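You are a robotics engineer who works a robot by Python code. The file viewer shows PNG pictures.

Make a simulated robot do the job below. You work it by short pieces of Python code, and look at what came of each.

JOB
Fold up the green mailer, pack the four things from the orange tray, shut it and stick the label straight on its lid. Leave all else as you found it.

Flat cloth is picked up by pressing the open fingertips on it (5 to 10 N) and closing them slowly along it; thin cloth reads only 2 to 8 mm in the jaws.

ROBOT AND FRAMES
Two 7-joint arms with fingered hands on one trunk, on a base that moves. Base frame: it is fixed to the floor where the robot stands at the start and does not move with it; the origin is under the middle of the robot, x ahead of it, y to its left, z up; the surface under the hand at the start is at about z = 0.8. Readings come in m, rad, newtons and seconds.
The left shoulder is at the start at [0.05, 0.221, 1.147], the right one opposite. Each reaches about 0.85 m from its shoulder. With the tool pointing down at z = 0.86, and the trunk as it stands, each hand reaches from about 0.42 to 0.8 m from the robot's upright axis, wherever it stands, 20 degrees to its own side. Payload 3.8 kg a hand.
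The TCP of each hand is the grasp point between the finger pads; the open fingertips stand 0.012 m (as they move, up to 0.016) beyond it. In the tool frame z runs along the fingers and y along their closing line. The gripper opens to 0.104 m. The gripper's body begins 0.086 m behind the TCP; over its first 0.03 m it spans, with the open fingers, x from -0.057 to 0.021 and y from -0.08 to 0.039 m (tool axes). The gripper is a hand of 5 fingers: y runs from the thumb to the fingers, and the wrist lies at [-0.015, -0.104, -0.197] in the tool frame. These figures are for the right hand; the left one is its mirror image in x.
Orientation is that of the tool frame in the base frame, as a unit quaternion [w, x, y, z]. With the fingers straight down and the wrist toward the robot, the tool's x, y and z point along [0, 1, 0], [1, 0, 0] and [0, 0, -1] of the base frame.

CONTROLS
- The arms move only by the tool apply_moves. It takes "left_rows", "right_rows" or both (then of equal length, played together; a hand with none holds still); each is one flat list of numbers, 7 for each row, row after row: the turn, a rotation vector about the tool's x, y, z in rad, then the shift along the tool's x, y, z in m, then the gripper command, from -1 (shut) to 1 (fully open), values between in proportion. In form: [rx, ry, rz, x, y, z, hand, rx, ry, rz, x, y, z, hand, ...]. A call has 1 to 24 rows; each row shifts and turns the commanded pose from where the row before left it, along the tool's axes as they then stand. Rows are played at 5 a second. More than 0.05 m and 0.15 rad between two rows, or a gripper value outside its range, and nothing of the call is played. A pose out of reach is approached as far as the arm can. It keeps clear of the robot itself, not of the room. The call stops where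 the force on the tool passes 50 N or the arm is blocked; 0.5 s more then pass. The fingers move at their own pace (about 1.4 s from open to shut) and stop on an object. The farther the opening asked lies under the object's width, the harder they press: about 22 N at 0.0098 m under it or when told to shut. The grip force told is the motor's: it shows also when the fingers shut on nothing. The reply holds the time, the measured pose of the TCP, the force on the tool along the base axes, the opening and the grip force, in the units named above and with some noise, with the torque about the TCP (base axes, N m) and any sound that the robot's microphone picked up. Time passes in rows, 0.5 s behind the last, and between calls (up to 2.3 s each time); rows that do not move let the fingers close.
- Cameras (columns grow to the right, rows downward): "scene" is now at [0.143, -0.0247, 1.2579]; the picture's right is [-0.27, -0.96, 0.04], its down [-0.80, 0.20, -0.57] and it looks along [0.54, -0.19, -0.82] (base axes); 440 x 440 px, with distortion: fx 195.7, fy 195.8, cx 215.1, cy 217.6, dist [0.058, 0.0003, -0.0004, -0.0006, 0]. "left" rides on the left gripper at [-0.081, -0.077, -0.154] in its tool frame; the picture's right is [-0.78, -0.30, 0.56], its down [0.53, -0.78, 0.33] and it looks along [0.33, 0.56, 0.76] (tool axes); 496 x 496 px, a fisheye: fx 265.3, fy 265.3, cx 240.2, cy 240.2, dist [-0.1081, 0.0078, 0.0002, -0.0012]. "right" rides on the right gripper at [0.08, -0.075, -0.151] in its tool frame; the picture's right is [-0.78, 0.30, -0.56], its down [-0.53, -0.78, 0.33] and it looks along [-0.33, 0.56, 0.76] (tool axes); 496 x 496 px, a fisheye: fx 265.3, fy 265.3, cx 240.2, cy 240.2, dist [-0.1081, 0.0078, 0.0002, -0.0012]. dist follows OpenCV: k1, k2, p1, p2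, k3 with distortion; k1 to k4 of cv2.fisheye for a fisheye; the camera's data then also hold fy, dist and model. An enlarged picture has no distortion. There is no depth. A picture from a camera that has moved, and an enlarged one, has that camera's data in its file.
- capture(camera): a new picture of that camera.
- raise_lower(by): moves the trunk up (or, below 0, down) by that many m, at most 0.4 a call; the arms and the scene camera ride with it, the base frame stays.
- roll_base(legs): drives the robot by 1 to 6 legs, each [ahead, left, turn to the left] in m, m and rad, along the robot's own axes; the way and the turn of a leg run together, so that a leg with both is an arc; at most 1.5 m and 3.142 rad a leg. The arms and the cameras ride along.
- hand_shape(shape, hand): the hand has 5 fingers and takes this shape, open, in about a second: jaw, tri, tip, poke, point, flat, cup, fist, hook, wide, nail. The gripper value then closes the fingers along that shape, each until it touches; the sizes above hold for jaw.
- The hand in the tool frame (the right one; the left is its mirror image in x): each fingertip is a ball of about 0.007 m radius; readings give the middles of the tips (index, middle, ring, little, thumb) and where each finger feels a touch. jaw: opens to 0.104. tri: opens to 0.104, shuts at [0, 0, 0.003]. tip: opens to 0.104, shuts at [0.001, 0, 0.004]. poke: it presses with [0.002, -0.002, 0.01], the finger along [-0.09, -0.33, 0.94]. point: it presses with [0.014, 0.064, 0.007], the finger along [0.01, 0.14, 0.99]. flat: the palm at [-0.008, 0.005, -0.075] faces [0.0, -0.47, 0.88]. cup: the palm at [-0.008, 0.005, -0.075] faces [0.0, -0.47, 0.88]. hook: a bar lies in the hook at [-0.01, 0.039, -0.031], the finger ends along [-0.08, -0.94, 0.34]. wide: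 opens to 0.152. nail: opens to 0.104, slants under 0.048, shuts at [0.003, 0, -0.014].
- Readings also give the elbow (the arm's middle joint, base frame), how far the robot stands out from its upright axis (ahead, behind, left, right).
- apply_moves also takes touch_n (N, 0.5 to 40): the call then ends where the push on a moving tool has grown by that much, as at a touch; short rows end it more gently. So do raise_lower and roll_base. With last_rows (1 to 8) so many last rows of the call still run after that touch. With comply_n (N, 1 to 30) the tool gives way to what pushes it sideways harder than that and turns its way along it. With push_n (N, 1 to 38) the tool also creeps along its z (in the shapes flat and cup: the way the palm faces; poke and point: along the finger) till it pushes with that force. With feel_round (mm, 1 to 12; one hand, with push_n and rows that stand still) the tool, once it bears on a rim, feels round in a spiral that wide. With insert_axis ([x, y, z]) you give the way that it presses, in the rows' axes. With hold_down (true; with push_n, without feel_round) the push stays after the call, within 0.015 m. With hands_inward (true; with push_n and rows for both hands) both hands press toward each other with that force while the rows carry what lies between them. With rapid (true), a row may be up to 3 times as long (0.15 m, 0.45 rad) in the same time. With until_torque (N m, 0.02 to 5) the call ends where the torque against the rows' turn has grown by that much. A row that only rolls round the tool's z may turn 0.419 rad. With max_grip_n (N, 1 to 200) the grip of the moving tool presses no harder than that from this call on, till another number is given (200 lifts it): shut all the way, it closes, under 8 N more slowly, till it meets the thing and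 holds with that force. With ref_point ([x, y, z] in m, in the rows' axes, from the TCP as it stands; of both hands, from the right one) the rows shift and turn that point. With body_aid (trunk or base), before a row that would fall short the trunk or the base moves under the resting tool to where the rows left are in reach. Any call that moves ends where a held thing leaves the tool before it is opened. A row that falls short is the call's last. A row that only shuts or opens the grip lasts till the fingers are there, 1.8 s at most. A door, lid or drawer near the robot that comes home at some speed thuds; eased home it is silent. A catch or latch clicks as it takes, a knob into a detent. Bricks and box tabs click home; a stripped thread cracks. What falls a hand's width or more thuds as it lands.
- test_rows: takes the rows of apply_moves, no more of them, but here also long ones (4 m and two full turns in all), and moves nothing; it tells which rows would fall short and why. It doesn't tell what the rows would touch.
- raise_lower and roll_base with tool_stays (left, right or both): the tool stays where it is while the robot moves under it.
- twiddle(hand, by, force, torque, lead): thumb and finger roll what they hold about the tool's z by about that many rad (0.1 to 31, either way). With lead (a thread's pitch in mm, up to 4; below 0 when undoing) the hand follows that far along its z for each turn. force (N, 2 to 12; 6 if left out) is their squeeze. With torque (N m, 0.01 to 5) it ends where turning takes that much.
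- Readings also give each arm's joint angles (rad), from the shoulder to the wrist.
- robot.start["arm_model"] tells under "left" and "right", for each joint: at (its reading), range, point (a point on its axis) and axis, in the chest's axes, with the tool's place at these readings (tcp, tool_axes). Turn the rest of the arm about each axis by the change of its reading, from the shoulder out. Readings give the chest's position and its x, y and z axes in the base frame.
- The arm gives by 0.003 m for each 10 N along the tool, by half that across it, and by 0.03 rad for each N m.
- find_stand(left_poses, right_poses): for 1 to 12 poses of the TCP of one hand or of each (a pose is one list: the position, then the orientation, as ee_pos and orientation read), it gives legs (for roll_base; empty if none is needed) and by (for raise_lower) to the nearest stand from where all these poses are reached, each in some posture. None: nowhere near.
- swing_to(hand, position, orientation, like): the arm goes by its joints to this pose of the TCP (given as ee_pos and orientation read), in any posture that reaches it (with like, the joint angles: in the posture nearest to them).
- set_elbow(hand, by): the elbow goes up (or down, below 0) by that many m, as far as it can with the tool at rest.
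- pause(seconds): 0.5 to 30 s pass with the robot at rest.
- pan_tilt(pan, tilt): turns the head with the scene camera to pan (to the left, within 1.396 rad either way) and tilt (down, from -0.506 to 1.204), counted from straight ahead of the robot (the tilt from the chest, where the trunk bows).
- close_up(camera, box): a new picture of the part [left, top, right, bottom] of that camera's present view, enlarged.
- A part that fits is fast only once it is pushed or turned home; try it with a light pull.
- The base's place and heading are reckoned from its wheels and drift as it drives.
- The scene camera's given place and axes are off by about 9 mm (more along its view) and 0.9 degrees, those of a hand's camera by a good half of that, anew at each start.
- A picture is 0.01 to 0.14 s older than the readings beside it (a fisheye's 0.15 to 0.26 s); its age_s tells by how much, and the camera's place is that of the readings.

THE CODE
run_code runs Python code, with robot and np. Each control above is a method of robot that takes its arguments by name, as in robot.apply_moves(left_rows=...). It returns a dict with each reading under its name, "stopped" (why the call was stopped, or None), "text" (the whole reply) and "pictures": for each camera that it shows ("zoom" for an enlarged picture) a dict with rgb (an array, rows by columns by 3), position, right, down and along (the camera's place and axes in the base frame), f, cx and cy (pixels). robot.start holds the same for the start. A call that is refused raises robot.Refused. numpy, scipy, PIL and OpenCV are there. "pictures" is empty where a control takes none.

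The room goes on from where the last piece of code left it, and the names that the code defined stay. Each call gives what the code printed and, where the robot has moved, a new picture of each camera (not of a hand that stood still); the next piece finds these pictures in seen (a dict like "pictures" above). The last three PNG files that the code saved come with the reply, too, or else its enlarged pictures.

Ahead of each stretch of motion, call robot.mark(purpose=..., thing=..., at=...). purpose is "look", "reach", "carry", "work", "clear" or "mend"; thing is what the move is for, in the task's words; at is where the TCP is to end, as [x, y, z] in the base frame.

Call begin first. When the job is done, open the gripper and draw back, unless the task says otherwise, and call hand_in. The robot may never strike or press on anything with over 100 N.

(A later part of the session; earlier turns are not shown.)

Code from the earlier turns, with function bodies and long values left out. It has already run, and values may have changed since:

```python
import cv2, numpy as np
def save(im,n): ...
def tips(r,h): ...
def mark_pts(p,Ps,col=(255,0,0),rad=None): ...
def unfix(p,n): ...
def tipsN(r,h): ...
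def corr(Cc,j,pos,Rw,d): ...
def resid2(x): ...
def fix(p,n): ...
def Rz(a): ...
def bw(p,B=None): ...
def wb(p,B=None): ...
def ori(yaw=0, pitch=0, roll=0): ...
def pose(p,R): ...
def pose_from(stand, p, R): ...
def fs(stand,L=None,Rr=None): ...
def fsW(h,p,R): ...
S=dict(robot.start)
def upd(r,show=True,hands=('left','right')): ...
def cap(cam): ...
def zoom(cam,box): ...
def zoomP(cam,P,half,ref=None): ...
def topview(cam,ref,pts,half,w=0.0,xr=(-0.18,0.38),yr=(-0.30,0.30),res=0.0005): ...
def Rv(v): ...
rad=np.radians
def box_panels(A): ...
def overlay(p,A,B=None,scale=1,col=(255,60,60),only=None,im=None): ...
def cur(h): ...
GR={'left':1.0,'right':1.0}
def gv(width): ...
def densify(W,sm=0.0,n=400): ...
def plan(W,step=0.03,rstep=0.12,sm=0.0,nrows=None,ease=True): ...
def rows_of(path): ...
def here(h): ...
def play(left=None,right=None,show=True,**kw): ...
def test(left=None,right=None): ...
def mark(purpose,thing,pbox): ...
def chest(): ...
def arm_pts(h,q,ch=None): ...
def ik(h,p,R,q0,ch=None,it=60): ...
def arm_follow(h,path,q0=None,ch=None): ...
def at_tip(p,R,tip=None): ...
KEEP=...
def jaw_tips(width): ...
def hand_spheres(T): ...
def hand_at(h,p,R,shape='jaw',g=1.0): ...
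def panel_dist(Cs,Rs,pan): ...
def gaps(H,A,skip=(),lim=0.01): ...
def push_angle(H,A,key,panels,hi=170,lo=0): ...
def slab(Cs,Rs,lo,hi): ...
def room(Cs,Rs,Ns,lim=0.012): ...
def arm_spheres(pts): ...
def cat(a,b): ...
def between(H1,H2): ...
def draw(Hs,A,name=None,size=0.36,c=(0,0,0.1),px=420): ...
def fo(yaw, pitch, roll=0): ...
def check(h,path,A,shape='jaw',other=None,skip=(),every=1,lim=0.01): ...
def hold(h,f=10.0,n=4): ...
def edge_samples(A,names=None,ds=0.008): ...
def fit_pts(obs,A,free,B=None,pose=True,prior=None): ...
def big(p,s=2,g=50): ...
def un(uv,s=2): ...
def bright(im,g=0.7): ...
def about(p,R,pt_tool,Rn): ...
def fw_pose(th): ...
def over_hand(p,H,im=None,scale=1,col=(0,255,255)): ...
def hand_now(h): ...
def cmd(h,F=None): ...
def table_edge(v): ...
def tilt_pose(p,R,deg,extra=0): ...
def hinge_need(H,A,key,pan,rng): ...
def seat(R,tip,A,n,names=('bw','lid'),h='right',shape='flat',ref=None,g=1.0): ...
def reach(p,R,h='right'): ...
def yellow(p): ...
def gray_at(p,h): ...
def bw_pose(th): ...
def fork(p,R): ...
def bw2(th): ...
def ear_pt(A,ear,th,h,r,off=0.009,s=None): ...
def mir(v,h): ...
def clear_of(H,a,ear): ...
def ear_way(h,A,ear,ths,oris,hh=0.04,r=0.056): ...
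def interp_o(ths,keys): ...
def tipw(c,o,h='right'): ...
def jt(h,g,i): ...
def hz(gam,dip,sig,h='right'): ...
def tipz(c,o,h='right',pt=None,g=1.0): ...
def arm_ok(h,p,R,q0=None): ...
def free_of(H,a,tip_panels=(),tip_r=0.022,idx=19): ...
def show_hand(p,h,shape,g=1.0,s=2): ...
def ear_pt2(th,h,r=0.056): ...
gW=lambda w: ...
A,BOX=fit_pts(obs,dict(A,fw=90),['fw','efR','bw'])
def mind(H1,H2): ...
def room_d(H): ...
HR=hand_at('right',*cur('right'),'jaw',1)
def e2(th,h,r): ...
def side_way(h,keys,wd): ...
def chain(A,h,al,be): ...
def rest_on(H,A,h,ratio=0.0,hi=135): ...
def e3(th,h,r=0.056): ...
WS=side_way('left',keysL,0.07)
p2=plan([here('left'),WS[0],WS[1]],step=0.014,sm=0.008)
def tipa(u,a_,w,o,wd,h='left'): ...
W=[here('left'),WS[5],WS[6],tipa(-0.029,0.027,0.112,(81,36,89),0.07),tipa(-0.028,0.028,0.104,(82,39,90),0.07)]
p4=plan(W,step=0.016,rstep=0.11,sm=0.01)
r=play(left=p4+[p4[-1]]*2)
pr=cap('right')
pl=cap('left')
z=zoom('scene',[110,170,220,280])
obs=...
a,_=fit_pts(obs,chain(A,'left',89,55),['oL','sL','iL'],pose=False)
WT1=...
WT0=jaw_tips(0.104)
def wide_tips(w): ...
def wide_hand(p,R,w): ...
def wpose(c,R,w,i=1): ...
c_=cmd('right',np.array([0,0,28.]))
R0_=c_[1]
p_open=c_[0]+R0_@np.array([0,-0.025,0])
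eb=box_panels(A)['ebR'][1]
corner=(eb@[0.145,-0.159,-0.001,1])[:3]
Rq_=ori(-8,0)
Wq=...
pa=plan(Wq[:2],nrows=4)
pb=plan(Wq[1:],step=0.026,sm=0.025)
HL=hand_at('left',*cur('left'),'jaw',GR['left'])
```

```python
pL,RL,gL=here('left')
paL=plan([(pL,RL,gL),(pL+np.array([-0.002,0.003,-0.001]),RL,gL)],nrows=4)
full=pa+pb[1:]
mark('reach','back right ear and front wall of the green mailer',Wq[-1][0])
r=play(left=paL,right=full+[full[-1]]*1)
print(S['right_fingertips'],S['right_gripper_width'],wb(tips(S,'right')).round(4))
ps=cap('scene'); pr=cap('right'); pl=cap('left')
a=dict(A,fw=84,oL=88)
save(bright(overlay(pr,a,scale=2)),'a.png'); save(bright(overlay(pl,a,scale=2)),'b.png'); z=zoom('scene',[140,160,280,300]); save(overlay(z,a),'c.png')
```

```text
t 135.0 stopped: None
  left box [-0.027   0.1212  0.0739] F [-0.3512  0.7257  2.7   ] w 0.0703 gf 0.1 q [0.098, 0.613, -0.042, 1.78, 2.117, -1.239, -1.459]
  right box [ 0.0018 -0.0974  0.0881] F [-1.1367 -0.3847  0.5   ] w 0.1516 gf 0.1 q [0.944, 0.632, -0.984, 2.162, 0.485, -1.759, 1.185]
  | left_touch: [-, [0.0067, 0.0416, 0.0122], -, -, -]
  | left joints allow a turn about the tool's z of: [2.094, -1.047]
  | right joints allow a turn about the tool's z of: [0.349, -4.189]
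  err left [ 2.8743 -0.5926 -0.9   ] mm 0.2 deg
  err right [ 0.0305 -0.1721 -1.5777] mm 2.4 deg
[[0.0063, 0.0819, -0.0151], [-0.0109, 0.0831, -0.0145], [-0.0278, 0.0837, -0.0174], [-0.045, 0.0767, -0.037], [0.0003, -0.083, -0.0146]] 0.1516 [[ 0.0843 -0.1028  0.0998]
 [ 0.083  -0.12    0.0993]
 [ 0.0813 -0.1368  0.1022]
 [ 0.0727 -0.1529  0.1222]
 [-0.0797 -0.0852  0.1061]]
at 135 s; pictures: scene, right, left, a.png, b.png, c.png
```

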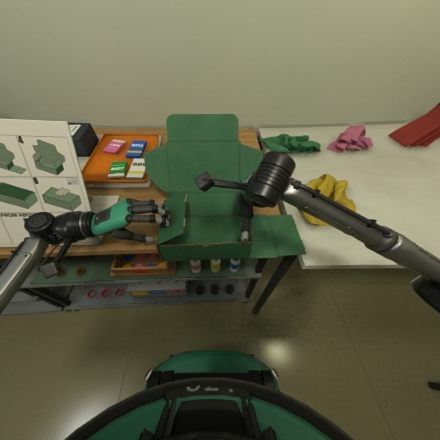

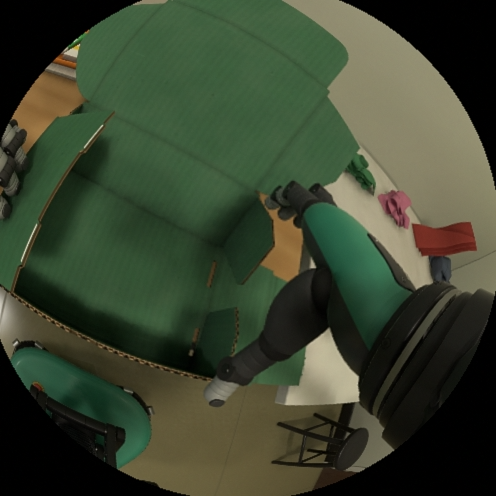

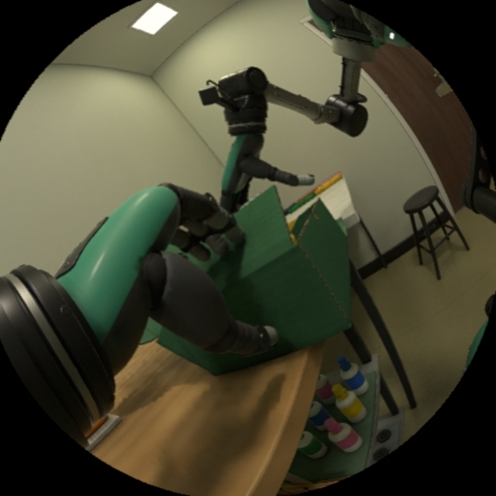

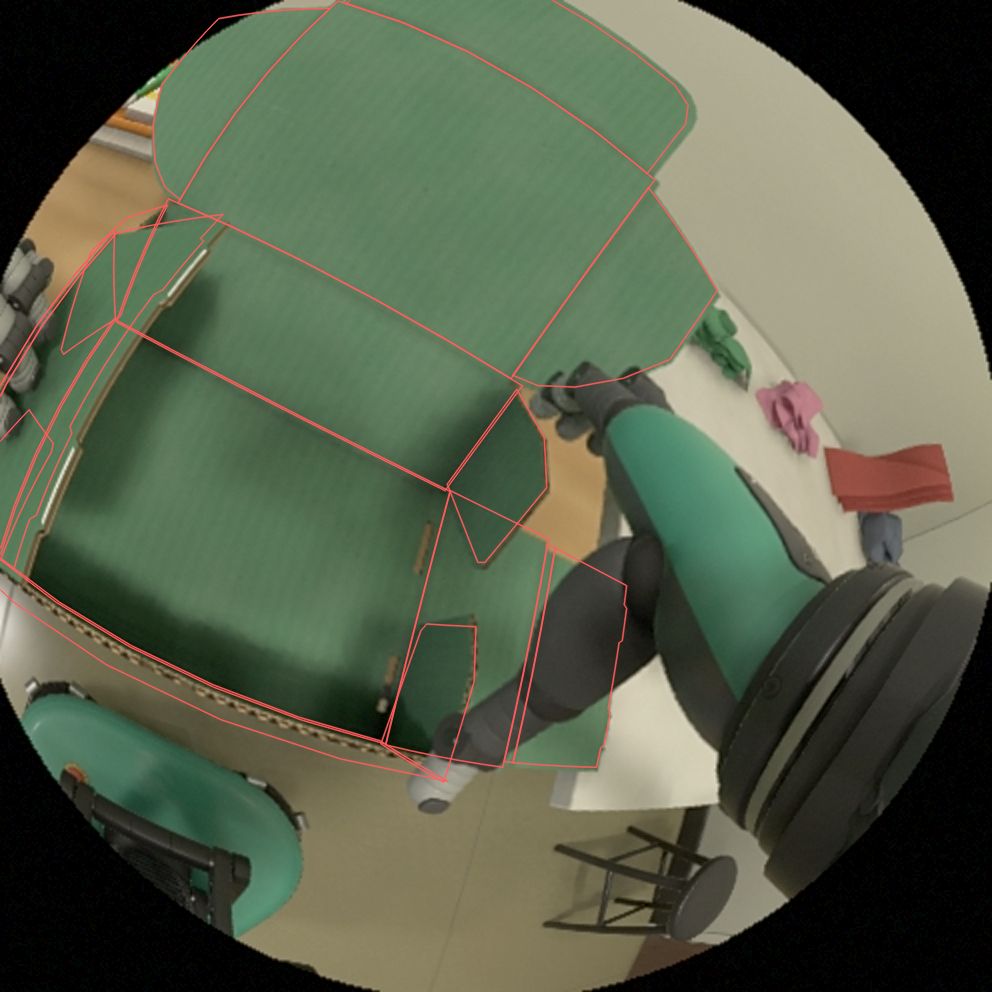

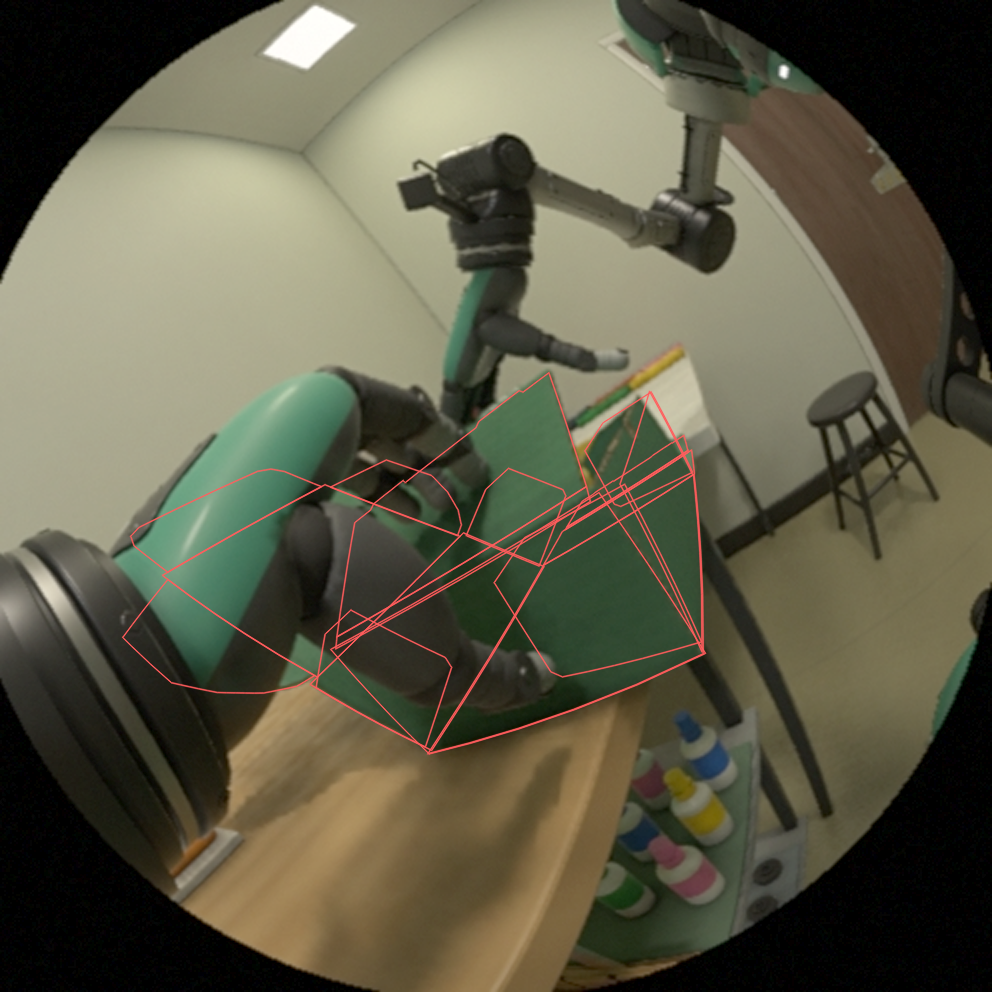

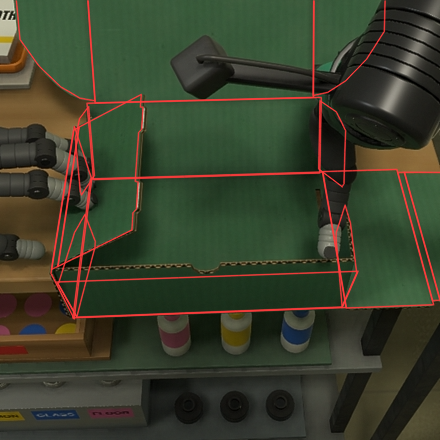

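```python
WT1=np.array(S['right_fingertips']); A.update(fw=90,oL=89)
def ear_c(th,h,ln,v=-0.1207):
    t=rad(th); return np.array([0.0755+h*np.cos(t)-ln*np.sin(t),v,-0.001+h*np.sin(t)+ln*np.cos(t)])
Wp=[here('right')]
for th,hh,ln,pit in ((54.5,0.0755,0.0455,-1),(60,0.0745,0.0452,0),(68,0.0742,0.0445,1),(76,0.0742,0.0438,3),(82,0.0742,0.043,5),(87,0.0742,0.0425,6)):
    Wp.append(wpose(ear_c(th,hh,ln),ori(-8,pit),0.152))
    H=wide_hand(Wp[-1][0],Wp[-1][1],0.152); print(th,ear_c(th,hh,ln).round(4),gaps(H,dict(A,bw=th),lim=0.015),between(H,HL))
pp=plan(Wp,step=0.007,sm=0.004); test(right=pp)
mark('work','back wall of the green mailer',Wp[-1][0])
r=play(right=pp+[pp[-1]]*2)
print(S['right_fingertips'],wb(tips(S,'right')).round(4))
ps=cap('scene'); pr=cap('right'); pl=cap('left')
a=dict(A,bw=87,lid=-2)
save(bright(overlay(pr,a,scale=2)),'a.png'); save(bright(overlay(pl,a,scale=2)),'b.png'); z=zoom('scene',[140,140,280,280]); save(overlay(z,a),'c.png')
```

```text
54.5 [ 0.0823 -0.1207  0.0869] ['fw:thumb 10.4', 'ebR:middle -2.9'] cam-middle 115
60 [ 0.0736 -0.1207  0.0861] ['fw:thumb 11.4', 'ebR:middle -4.3'] cam-middle 117
68 [ 0.062  -0.1207  0.0845] ['ebR:middle -5.2'] cam-index 119
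76 [ 0.051  -0.1207  0.0816] ['ebR:middle -5.6'] cam-index 120
82 [ 0.0432 -0.1207  0.0785] ['ebR:middle -5.8'] cam-index 120
87 [ 0.0369 -0.1207  0.0753] ['ebR:middle -6.0'] cam-index 122
TEST 10 rows: every row is in reach
right fingertips at the last pose, as now bent (base frame): [[0.396, -0.24, 0.876], [0.39, -0.256, 0.875], [0.383, -0.27, 0.878], [0.367, -0.282, 0.897], [0.247, -0.172, 0.858]]
t 137.9 stopped: None
  left box [-0.027   0.1217  0.0736] F [-0.733   1.2299  1.9   ] w 0.072 gf 0.1 q [0.096, 0.613, -0.04, 1.78, 2.117, -1.239, -1.457]
  right box [-0.0421 -0.0992  0.0533] F [-0.0962  0.2842  0.2   ] w 0.1514 gf 0.1 q [0.792, 0.74, -1.117, 2.351, 0.187, -1.688, 1.314]
  | left_mean force: [0.08, 1.68, 2.74]
  | left_touch: [[-0.0067, 0.0401, 0.0095], [0.0077, 0.0425, 0.012], -, -, -]
  | right_mean force: [-0.41, -0.07, 0.12]
  | right joints allow a turn about the tool's z of: [0.349, -4.538]
  err right [-0.2539 -0.6192  1.0843] mm 0.4 deg
[[0.0063, 0.0819, -0.0151], [-0.0121, 0.0841, -0.0133], [-0.0278, 0.0837, -0.0174], [-0.045, 0.0767, -0.037], [0.0003, -0.083, -0.0146]] [[ 0.0378 -0.1041  0.0769]
 [ 0.0377 -0.1226  0.0752]
 [ 0.0347 -0.1381  0.0792]
 [ 0.0234 -0.154   0.0978]
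 [-0.1254 -0.0874  0.0591]]
at 138 s; pictures: scene, right, a.png, b.png, c.png
```

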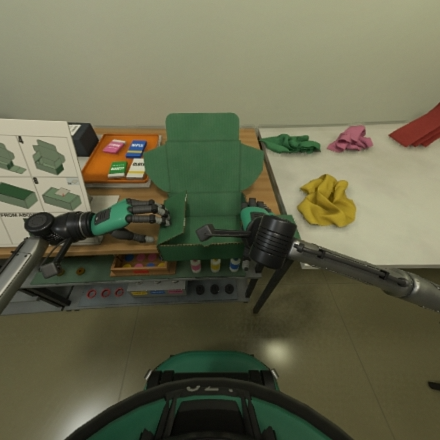

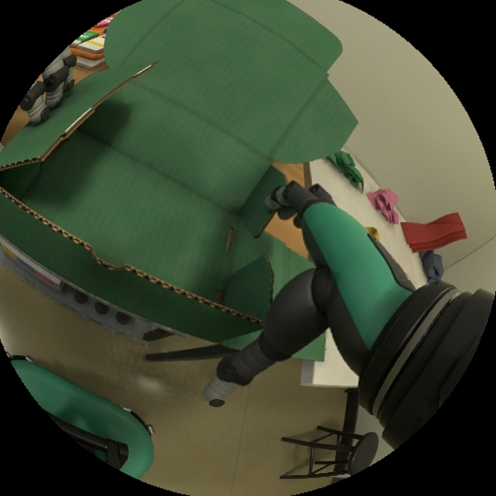

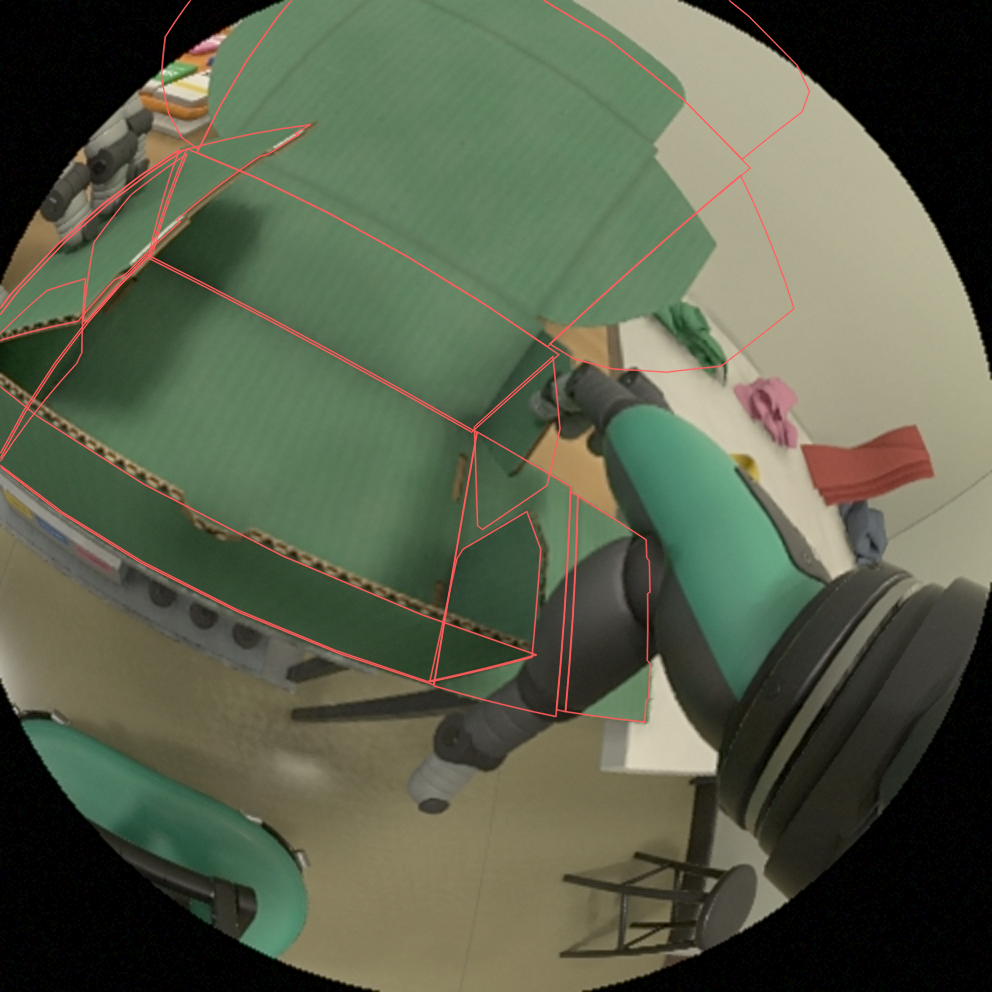

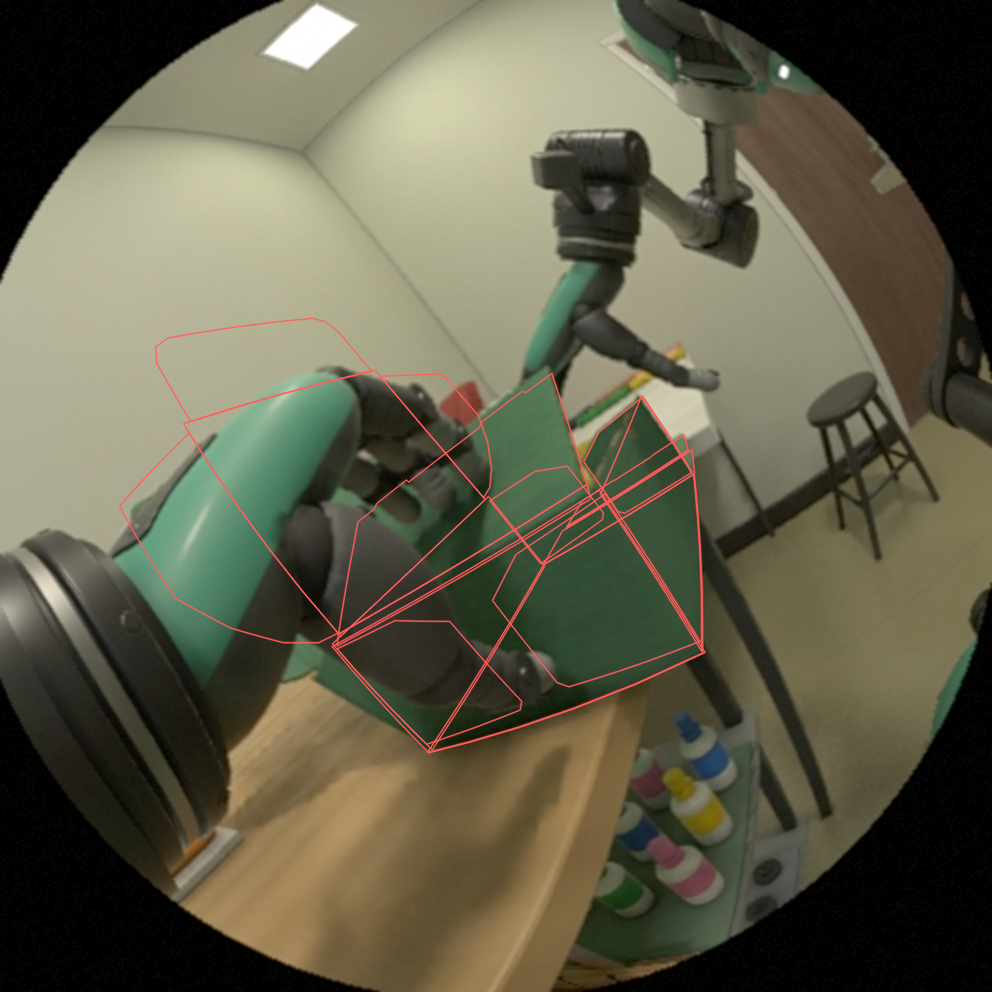

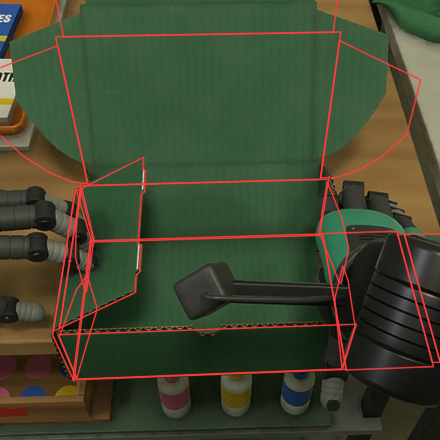

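```python
z1=zoom('right',[20,50,140,170]); z2=zoom('right',[215,140,315,260]); z3=zoom('scene',[155,180,205,230])
a=dict(A,bw=58,ebL=100)
save(overlay(z1,a,im=bright(z1['rgb'],0.5),only=['ebL','bw']),'a.png'); save(overlay(z2,a,im=bright(z2['rgb'],0.6),only=['ebR','bw']),'b.png'); save(overlay(z3,a,im=bright(z3['rgb'],0.6),only=['ebL','bw']),'c.png')
obs=[(pr,un((716,244)),'wR',(0.2652,-0.1715)),(pr,un((658,152)),'lid',(0.2965,-0.1058)),(pr,un((513,475)),'ebR',(0.0815,-0.182),0.001),(pr,un((541,317)),'bw',(0.152,-0.1135))]
a,_=fit_pts(obs,dict(A,bw=58),['bw','lid','ebR','wR'],pose=False)
```

```text
fit [] {'bw': 56.4, 'lid': -1.0, 'ebR': 87.0, 'wR': 15.4} res mm [0.4 2.3 0.5 4.9]
at 138 s; pictures: a.png, b.png, c.png
```

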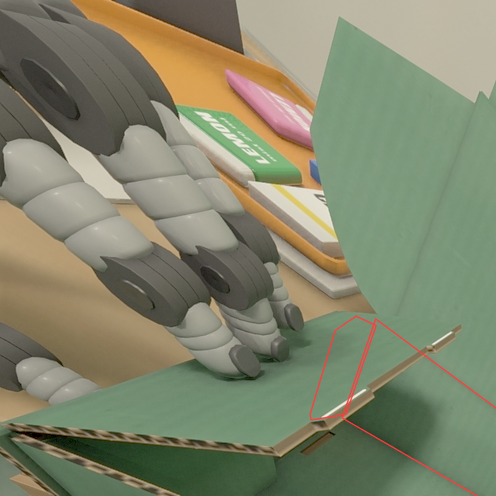

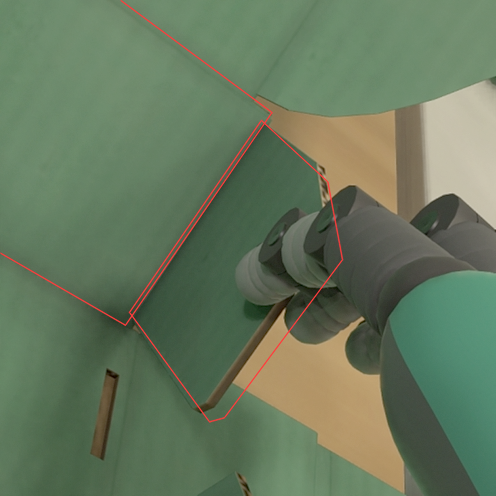

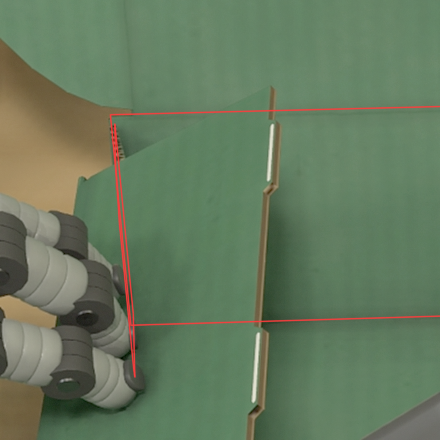

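```python
A.update(bw=56.4,lid=-1.5,ebR=87,ebL=100,fw=91)
def ear_grasp(th,wd,h=0.043,ln=0.056,rel=14,yaw=78,pit=8,lift=0.0,phi=87):
    T=box_panels(dict(A,bw=th,ebR=phi))['ebR'][1]; c=(T@[0.0755+h+lift,-(0.1135+ln),-0.001,1])[:3]
    R=Rv([0,-rad(th-90+34+rel-34+34),0])@ori(yaw,pit) if False else Rv([0,-rad(th-56.4+rel),0])@ori(yaw,pit)
    return (c-R@np.array([0,0,0.003]),R,gW(wd))
for rel in (-10,0,10):
  for yaw in (70,82):
    out_=[]
    for th,wd,lift in ((56.4,0.036,0.035),(56.4,0.036,0),(56.4,0.002,0),(72,0.002,0),(88,0.002,0)):
        w=ear_grasp(th,wd,rel=rel,yaw=yaw,lift=lift); H=hand_at('right',w[0],w[1],'jaw',gv(wd))
        out_.append((gaps(H,dict(A,bw=th),skip=('ebR',) if wd<0.01 else (),lim=0.012),room(*H),round(reach(w[0],w[1]),2)))
    print(rel,yaw,out_)
```

```text
-10 70 [(['lid:little 11.7', 'wR:little 10.3'], [], np.float64(0.49)), (['bw:little 10.7', 'lid:little 10.8', 'wR:little 9.9', 'ebR:little 0.9'], [], np.float64(0.48)), ([], [], np.float64(0.48)), ([], [], np.float64(0.42)), ([], [], np.float64(0.37))]
-10 82 [([], [], np.float64(0.52)), (['ebR:little 9.4'], [], np.float64(0.51)), ([], [], np.float64(0.51)), ([], [], np.float64(0.44)), ([], [], np.float64(0.39))]
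0 70 [([], [], np.float64(0.46)), (['ebR:ring 4.6'], [], np.float64(0.45)), ([], [], np.float64(0.45)), ([], [], np.float64(0.39)), ([], [], np.float64(0.35))]
0 82 [([], [], np.float64(0.49)), (['ebR:ring 11.5'], [], np.float64(0.47)), ([], [], np.float64(0.47)), ([], [], np.float64(0.41)), ([], [], np.float64(0.37))]
10 70 [([], [], np.float64(0.43)), (['ebR:ring 4.8'], [], np.float64(0.42)), ([], [], np.float64(0.42)), ([], [], np.float64(0.37)), (['efR:thumb 11.9'], [], np.float64(0.35))]
10 82 [([], [], np.float64(0.46)), (['ebR:ring 11.7'], [], np.float64(0.44)), ([], [], np.float64(0.44)), ([], [], np.float64(0.39)), ([], [], np.float64(0.35))]
at 138 s; pictures: none, as the robot has not moved
```

```python
def hand_r(p,R,g):
    w=(g+1)*0.076
    return wide_hand(p,R,w) if w>0.104 else hand_at('right',p,R,'jaw',gv(w))
G0=ear_grasp(56.4,0.04,rel=4,yaw=80); Gup=(G0[0]+np.array([0.002,0,0.045]),Rv([0,-rad(3),0])@ori(74,8),gW(0.044))
p0,R0_,_=here('right')
Wm=[here('right'),(p0+np.array([0.0,-0.003,0.045]),ori(0,5),gW(0.135)),(np.array([0.0,-0.115,0.118]),ori(40,6),gW(0.085)),Gup,G0]
pm=plan(Wm,step=0.024,rstep=0.14,sm=0.025)
for p,R,g in pm:
    H=hand_r(p,R,g); print(p.round(3),round((g+1)*0.076,3),gaps(H,A,lim=0.012),room(*H),between(H,HL))
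arc=[ear_grasp(th,0.0,rel=4,yaw=80) for th in (56.4,65,75,87)]
test(right=pm+arc)
```

```text
[-0.042 -0.099  0.053] 0.152 ['ebR:middle -2.9'] [] cam-index 124
[-0.042 -0.1    0.065] 0.148 ['ebR:middle 0.6'] [] cam-index 134
[-0.042 -0.102  0.088] 0.139 [] [] cam-index 155
[-0.036 -0.104  0.101] 0.128 [] [] index-middle 171
[-0.028 -0.107  0.105] 0.118 [] [] index-middle 166
[-0.02  -0.109  0.109] 0.108 [] [] index-middle 162
[-0.011 -0.112  0.113] 0.099 [] [] index-middle 160
[-0.003 -0.114  0.117] 0.089 [] [] index-ring 159
[ 0.008 -0.115  0.117] 0.079 [] [] index-ring 157
[ 0.02  -0.116  0.116] 0.07 [] [] index-ring 157
[ 0.033 -0.116  0.115] 0.06 [] [] index-ring 158
[ 0.045 -0.117  0.114] 0.051 [] [] index-ring 161
[ 0.054 -0.117  0.104] 0.043 [] [] index-ring 162
[ 0.053 -0.117  0.08 ] 0.041 [] [] index-ring 158
[ 0.052 -0.117  0.069] 0.04 [] [] index-ring 158
TEST 18 rows: every row is in reach
right fingertips at the last pose, as now bent (base frame): [[0.393, -0.169, 0.872], [0.407, -0.174, 0.88], [0.416, -0.181, 0.892], [0.414, -0.193, 0.917], [0.336, -0.321, 0.841]]
at 138 s; pictures: scene
```

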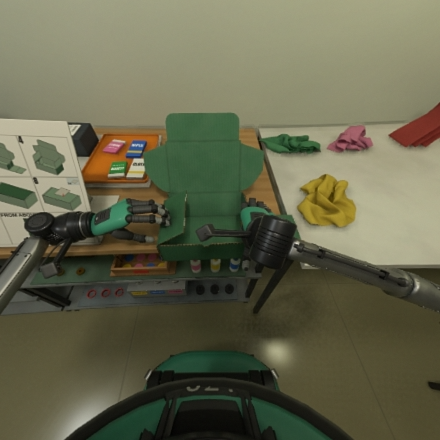

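```python
mark('mend','back right ear of the green mailer',G0[0])
r=play(right=pm)
if not r['stopped']:
    p,R,g=here('right'); r=play(right=[(p,R,g),(p,R,-1.0)],max_grip_n=10)
print(S['right_fingertips'],wb(tips(S,'right')).round(4))
ps=cap('scene'); pr=cap('right'); pl=cap('left')
save(bright(overlay(pr,A,scale=2)),'a.png'); z=zoom('scene',[140,140,280,280]); save(overlay(z,A),'c.png')
```

```text
t 141.2 stopped: None
  left box [-0.0268  0.1218  0.0734] F [-0.7024  1.4514  2.8   ] w 0.0719 gf 0.0 q [0.096, 0.613, -0.042, 1.778, 2.117, -1.239, -1.459]
  right box [ 0.0525 -0.1167  0.0682] F [ 0.5071 -0.2506 -0.2   ] w 0.0389 gf 0.0 q [0.986, 0.808, -0.904, 1.688, 1.639, -1.1, -0.88]
  | left_touch: [-, [0.0067, 0.0428, 0.0121], -, -, -]
  | right joints allow a turn about the tool's z of: [3.316, -2.443]
  err right [ 0.0308  0.1146 -0.5216] mm 0.3 deg
t 143.1 stopped: None
  left box [-0.0268  0.1218  0.0734] F [-0.2303  1.9279  2.2   ] w 0.0715 gf 0.0 q [0.096, 0.613, -0.042, 1.778, 2.117, -1.239, -1.459]
  right box [ 0.0526 -0.1167  0.0681] F [ 0.545  -1.6103  1.7   ] w 0.0043 gf 7.7 q [0.986, 0.808, -0.904, 1.689, 1.637, -1.1, -0.878]
  | left_mean force: [0.33, 0.99, 2.62]
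  | left_touch: [[-0.0091, 0.0443, 0.0105], [0.0069, 0.0421, 0.0118], -, -, -]
  | right_mean force: [-0.12, 0.09, 0.09]
  | right_touch: [-, [-0.0128, -0.0018, 0.0043], -, -, [0.002, -0.0102, 0.0031]]
  | right joints allow a turn about the tool's z of: [3.316, -2.443]
  err right [ 0.0947  0.0321 -0.1   ] mm 0.0 deg
[[0.0062, 0.0053, 0.0045], [-0.0111, 0.0046, 0.004], [-0.0281, 0.011, -0.0003], [-0.0418, 0.0066, -0.0116], [0.0002, -0.0169, 0.0024]] [[ 0.0478 -0.1098  0.064 ]
 [ 0.0646 -0.1137  0.0656]
 [ 0.082  -0.111   0.072 ]
 [ 0.0936 -0.1193  0.0834]
 [ 0.0498 -0.1328  0.0632]]
at 143 s; pictures: scene, right, a.png, c.png
```

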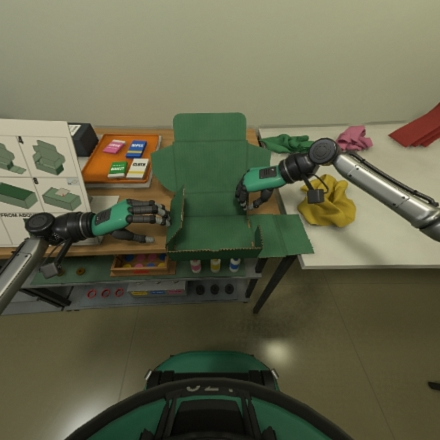

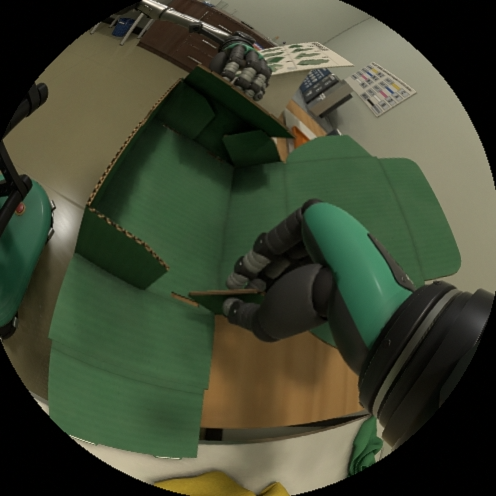

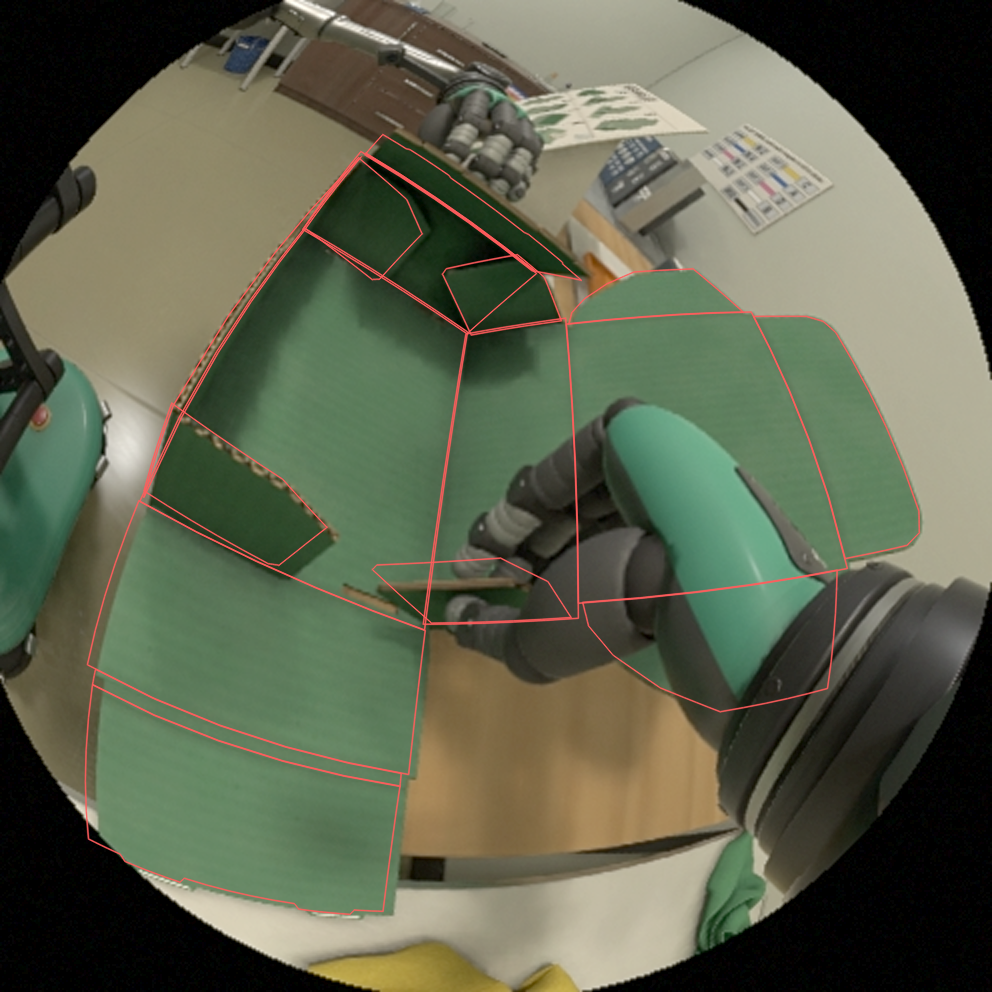

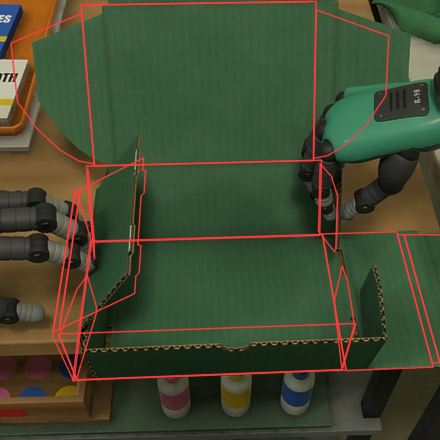

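```python
ps=cap('scene'); pr=cap('right'); pl=cap('left')
print({k:v for k,v in ps.items() if k!='rgb'})
save(overlay(ps,A,scale=2),'a.png'); save(bright(overlay(pl,A,scale=2)),'b.png'); save(bright(overlay(pr,A,scale=2)),'c.png')
```

```text
{'position': array([ 0.0919, -0.0319,  1.2832]), 'right': array([-0.3649, -0.931 ,  0.011 ]), 'down': array([-0.7306,  0.2791, -0.6232]), 'along': array([ 0.5771, -0.2354, -0.782 ]), 'f': 195.7, 'cx': 215.1, 'cy': 217.6, 'fy': 195.8, 'dist': array([ 0.058 ,  0.0003, -0.0004, -0.0006,  0.    ]), 'model': 'radial', 'age_s': 0.038}
at 143 s; pictures: a.png, b.png, c.png
```

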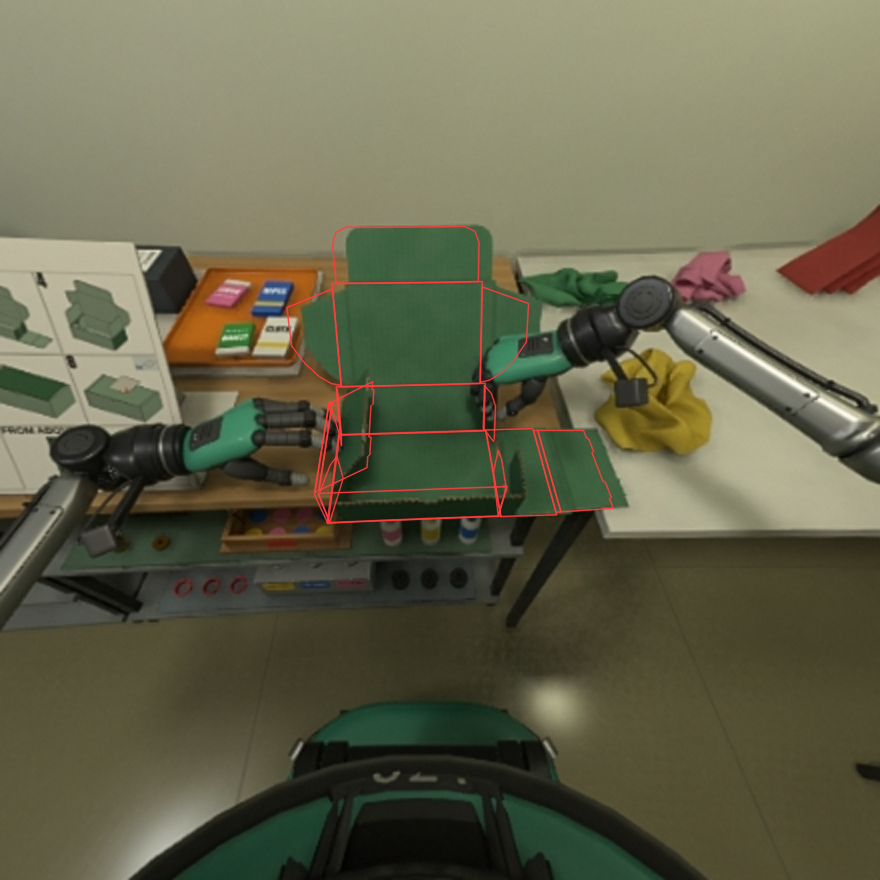

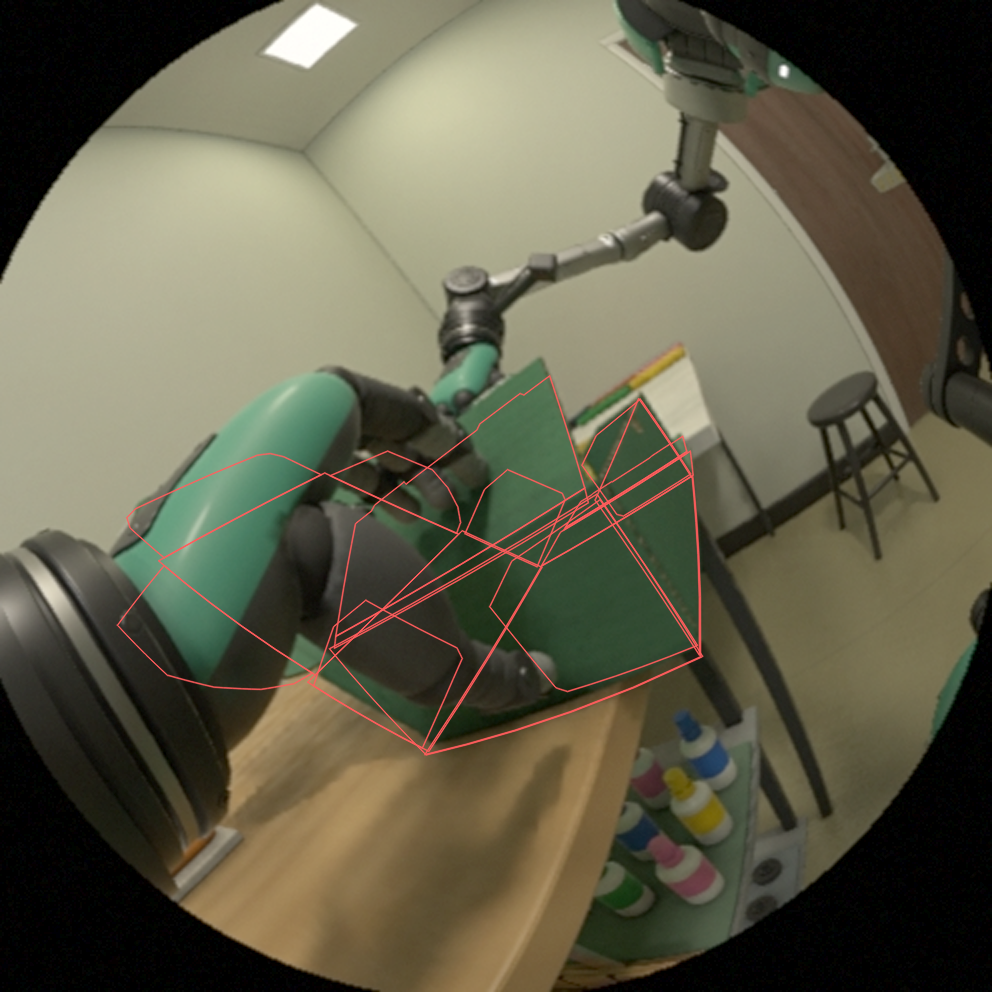

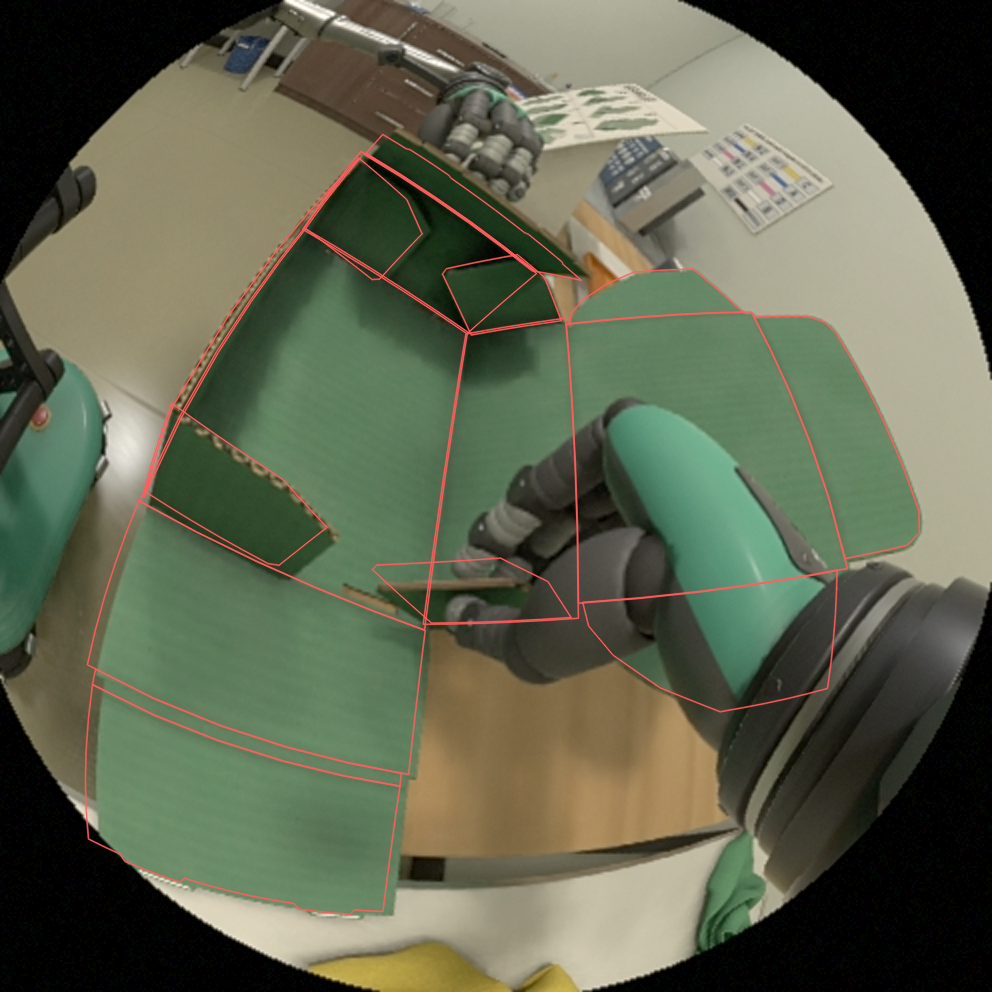

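```python
r=robot.pause(seconds=0.5); upd(r)
print(wb(tips(S,'right')).round(4),wb(tips(S,'left')).round(4))
ps=cap('scene'); pr=cap('right'); pl=cap('left')
z=zoom('scene',[140,140,320,320])
save(overlay(z,A),'a.png'); save(bright(overlay(pl,A,scale=2)),'b.png'); save(bright(overlay(pr,A,scale=2)),'c.png')
```

```text
t 143.9 stopped: None
  left box [-0.0271  0.1218  0.0736] F [0.0306 0.2215 0.9   ] w 0.0717 gf 0.0 q [0.096, 0.613, -0.044, 1.778, 2.115, -1.239, -1.457]
  right box [ 0.0523 -0.1171  0.0676] F [ 0.7928 -0.4707  0.2   ] w 0.0029 gf 10.2 q [0.986, 0.808, -0.906, 1.689, 1.637, -1.1, -0.878]
  | left_mean force: [0.32, 0.42, 0.63]
  | left_touch: [[-0.0102, 0.0459, 0.0109], -, -, -, -]
  | right_mean force: [0.09, -0.48, 0.09]
  | right_touch: [[0.0048, -0.0014, 0.0011], [-0.0102, -0.0023, 0.0022], -, -, [0.0011, -0.0049, 0.0052]]
[[ 0.0482 -0.1121  0.0649]
 [ 0.0639 -0.116   0.0645]
 [ 0.0809 -0.1137  0.0699]
 [ 0.0934 -0.125   0.0829]
 [ 0.0497 -0.1266  0.0638]] [[-0.0291  0.0912  0.1032]
 [-0.012   0.0938  0.104 ]
 [ 0.0037  0.0992  0.1069]
 [ 0.0171  0.1108  0.1136]
 [-0.0302  0.1462  0.0387]]
at 144 s; pictures: scene, a.png, b.png, c.png
```

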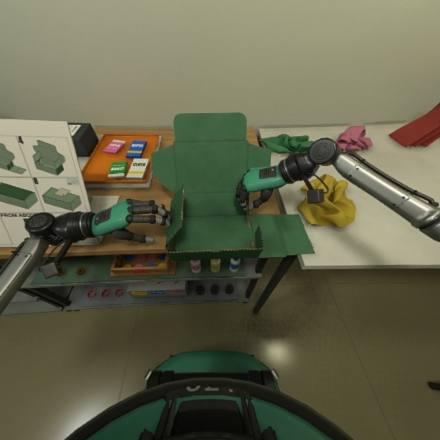

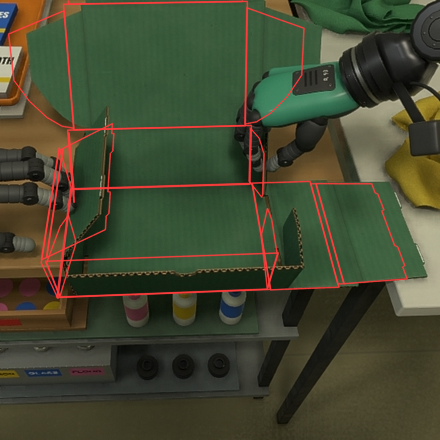

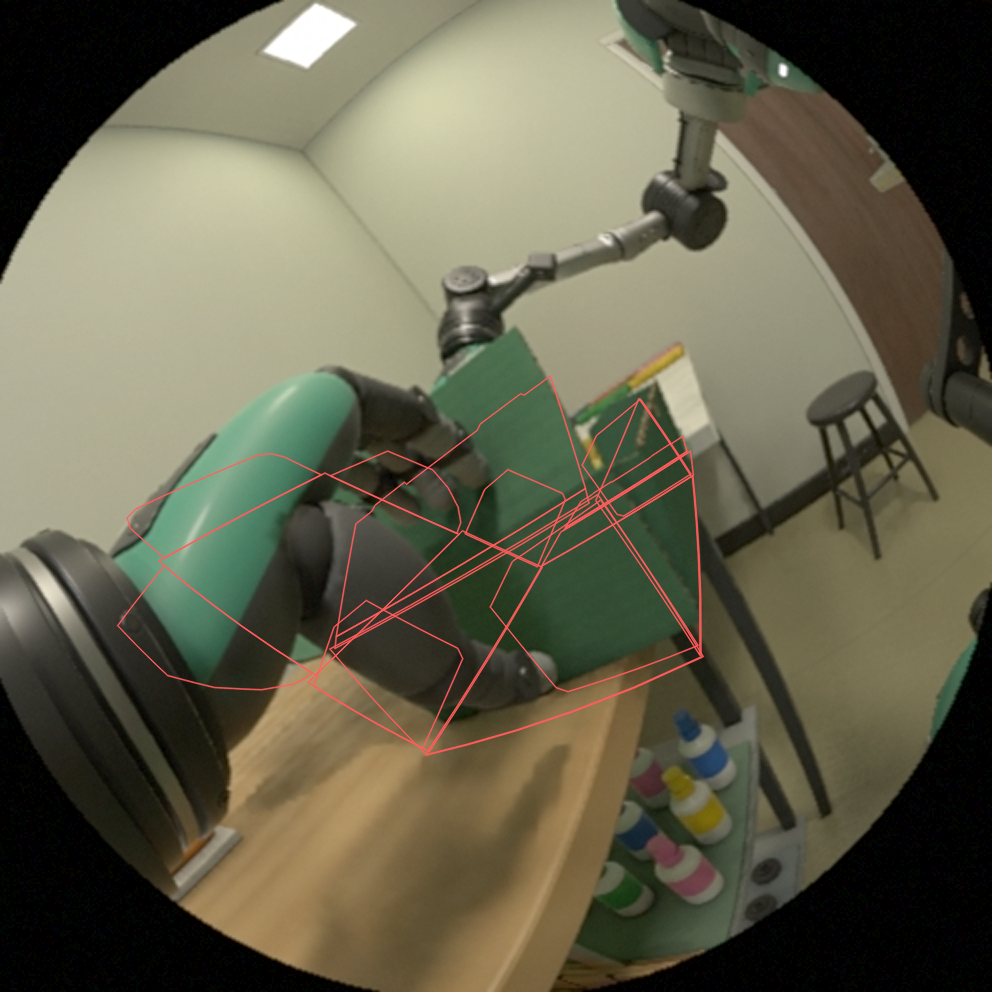

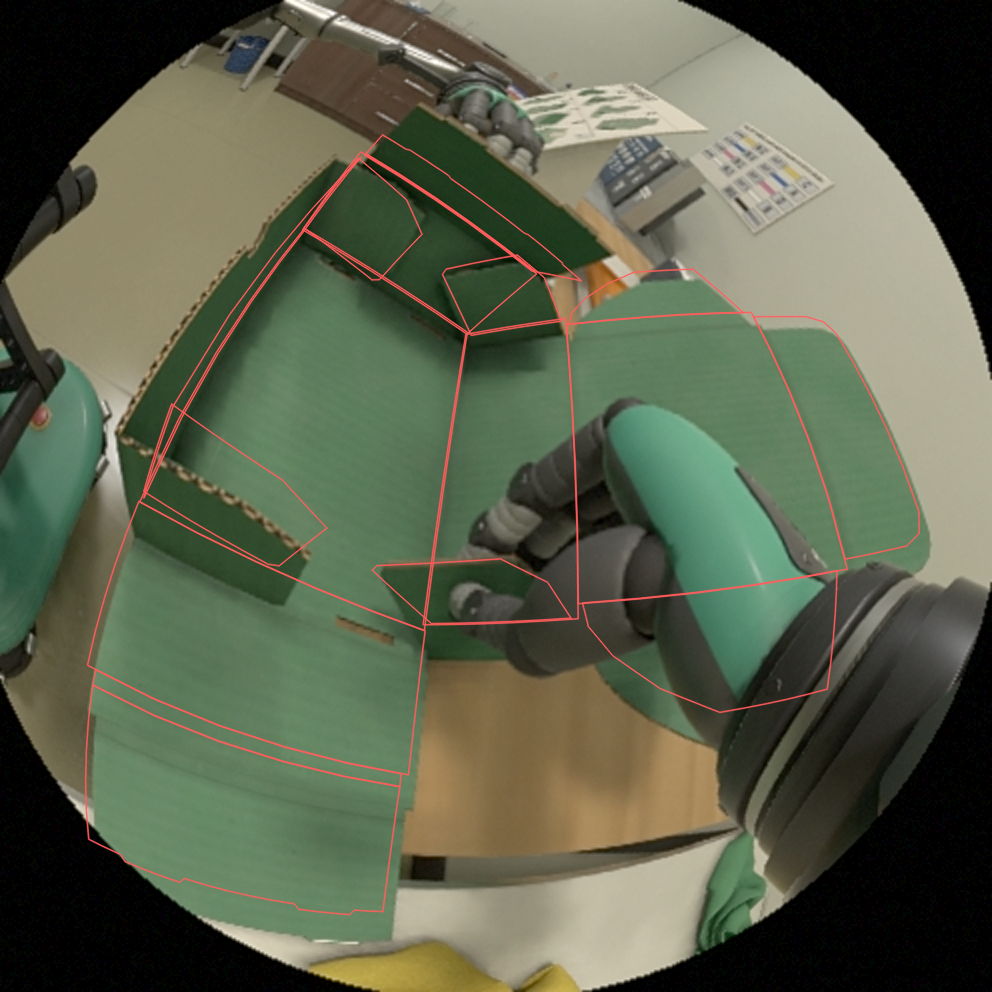

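```python
zr=zoom('right',[50,200,220,370]); zr2=zoom('right',[150,40,320,210]); zs=zoom('scene',[160,175,320,275])
save(bright(zr['rgb']),'a.png'); save(bright(zr2['rgb'],0.55),'b.png'); save(cv2.resize(zs['rgb'],None,fx=2,fy=2,interpolation=cv2.INTER_CUBIC),'c.png'); print(zs['rgb'].shape)
```

```text
(440, 440, 3)
at 144 s; pictures: a.png, b.png, c.png
```

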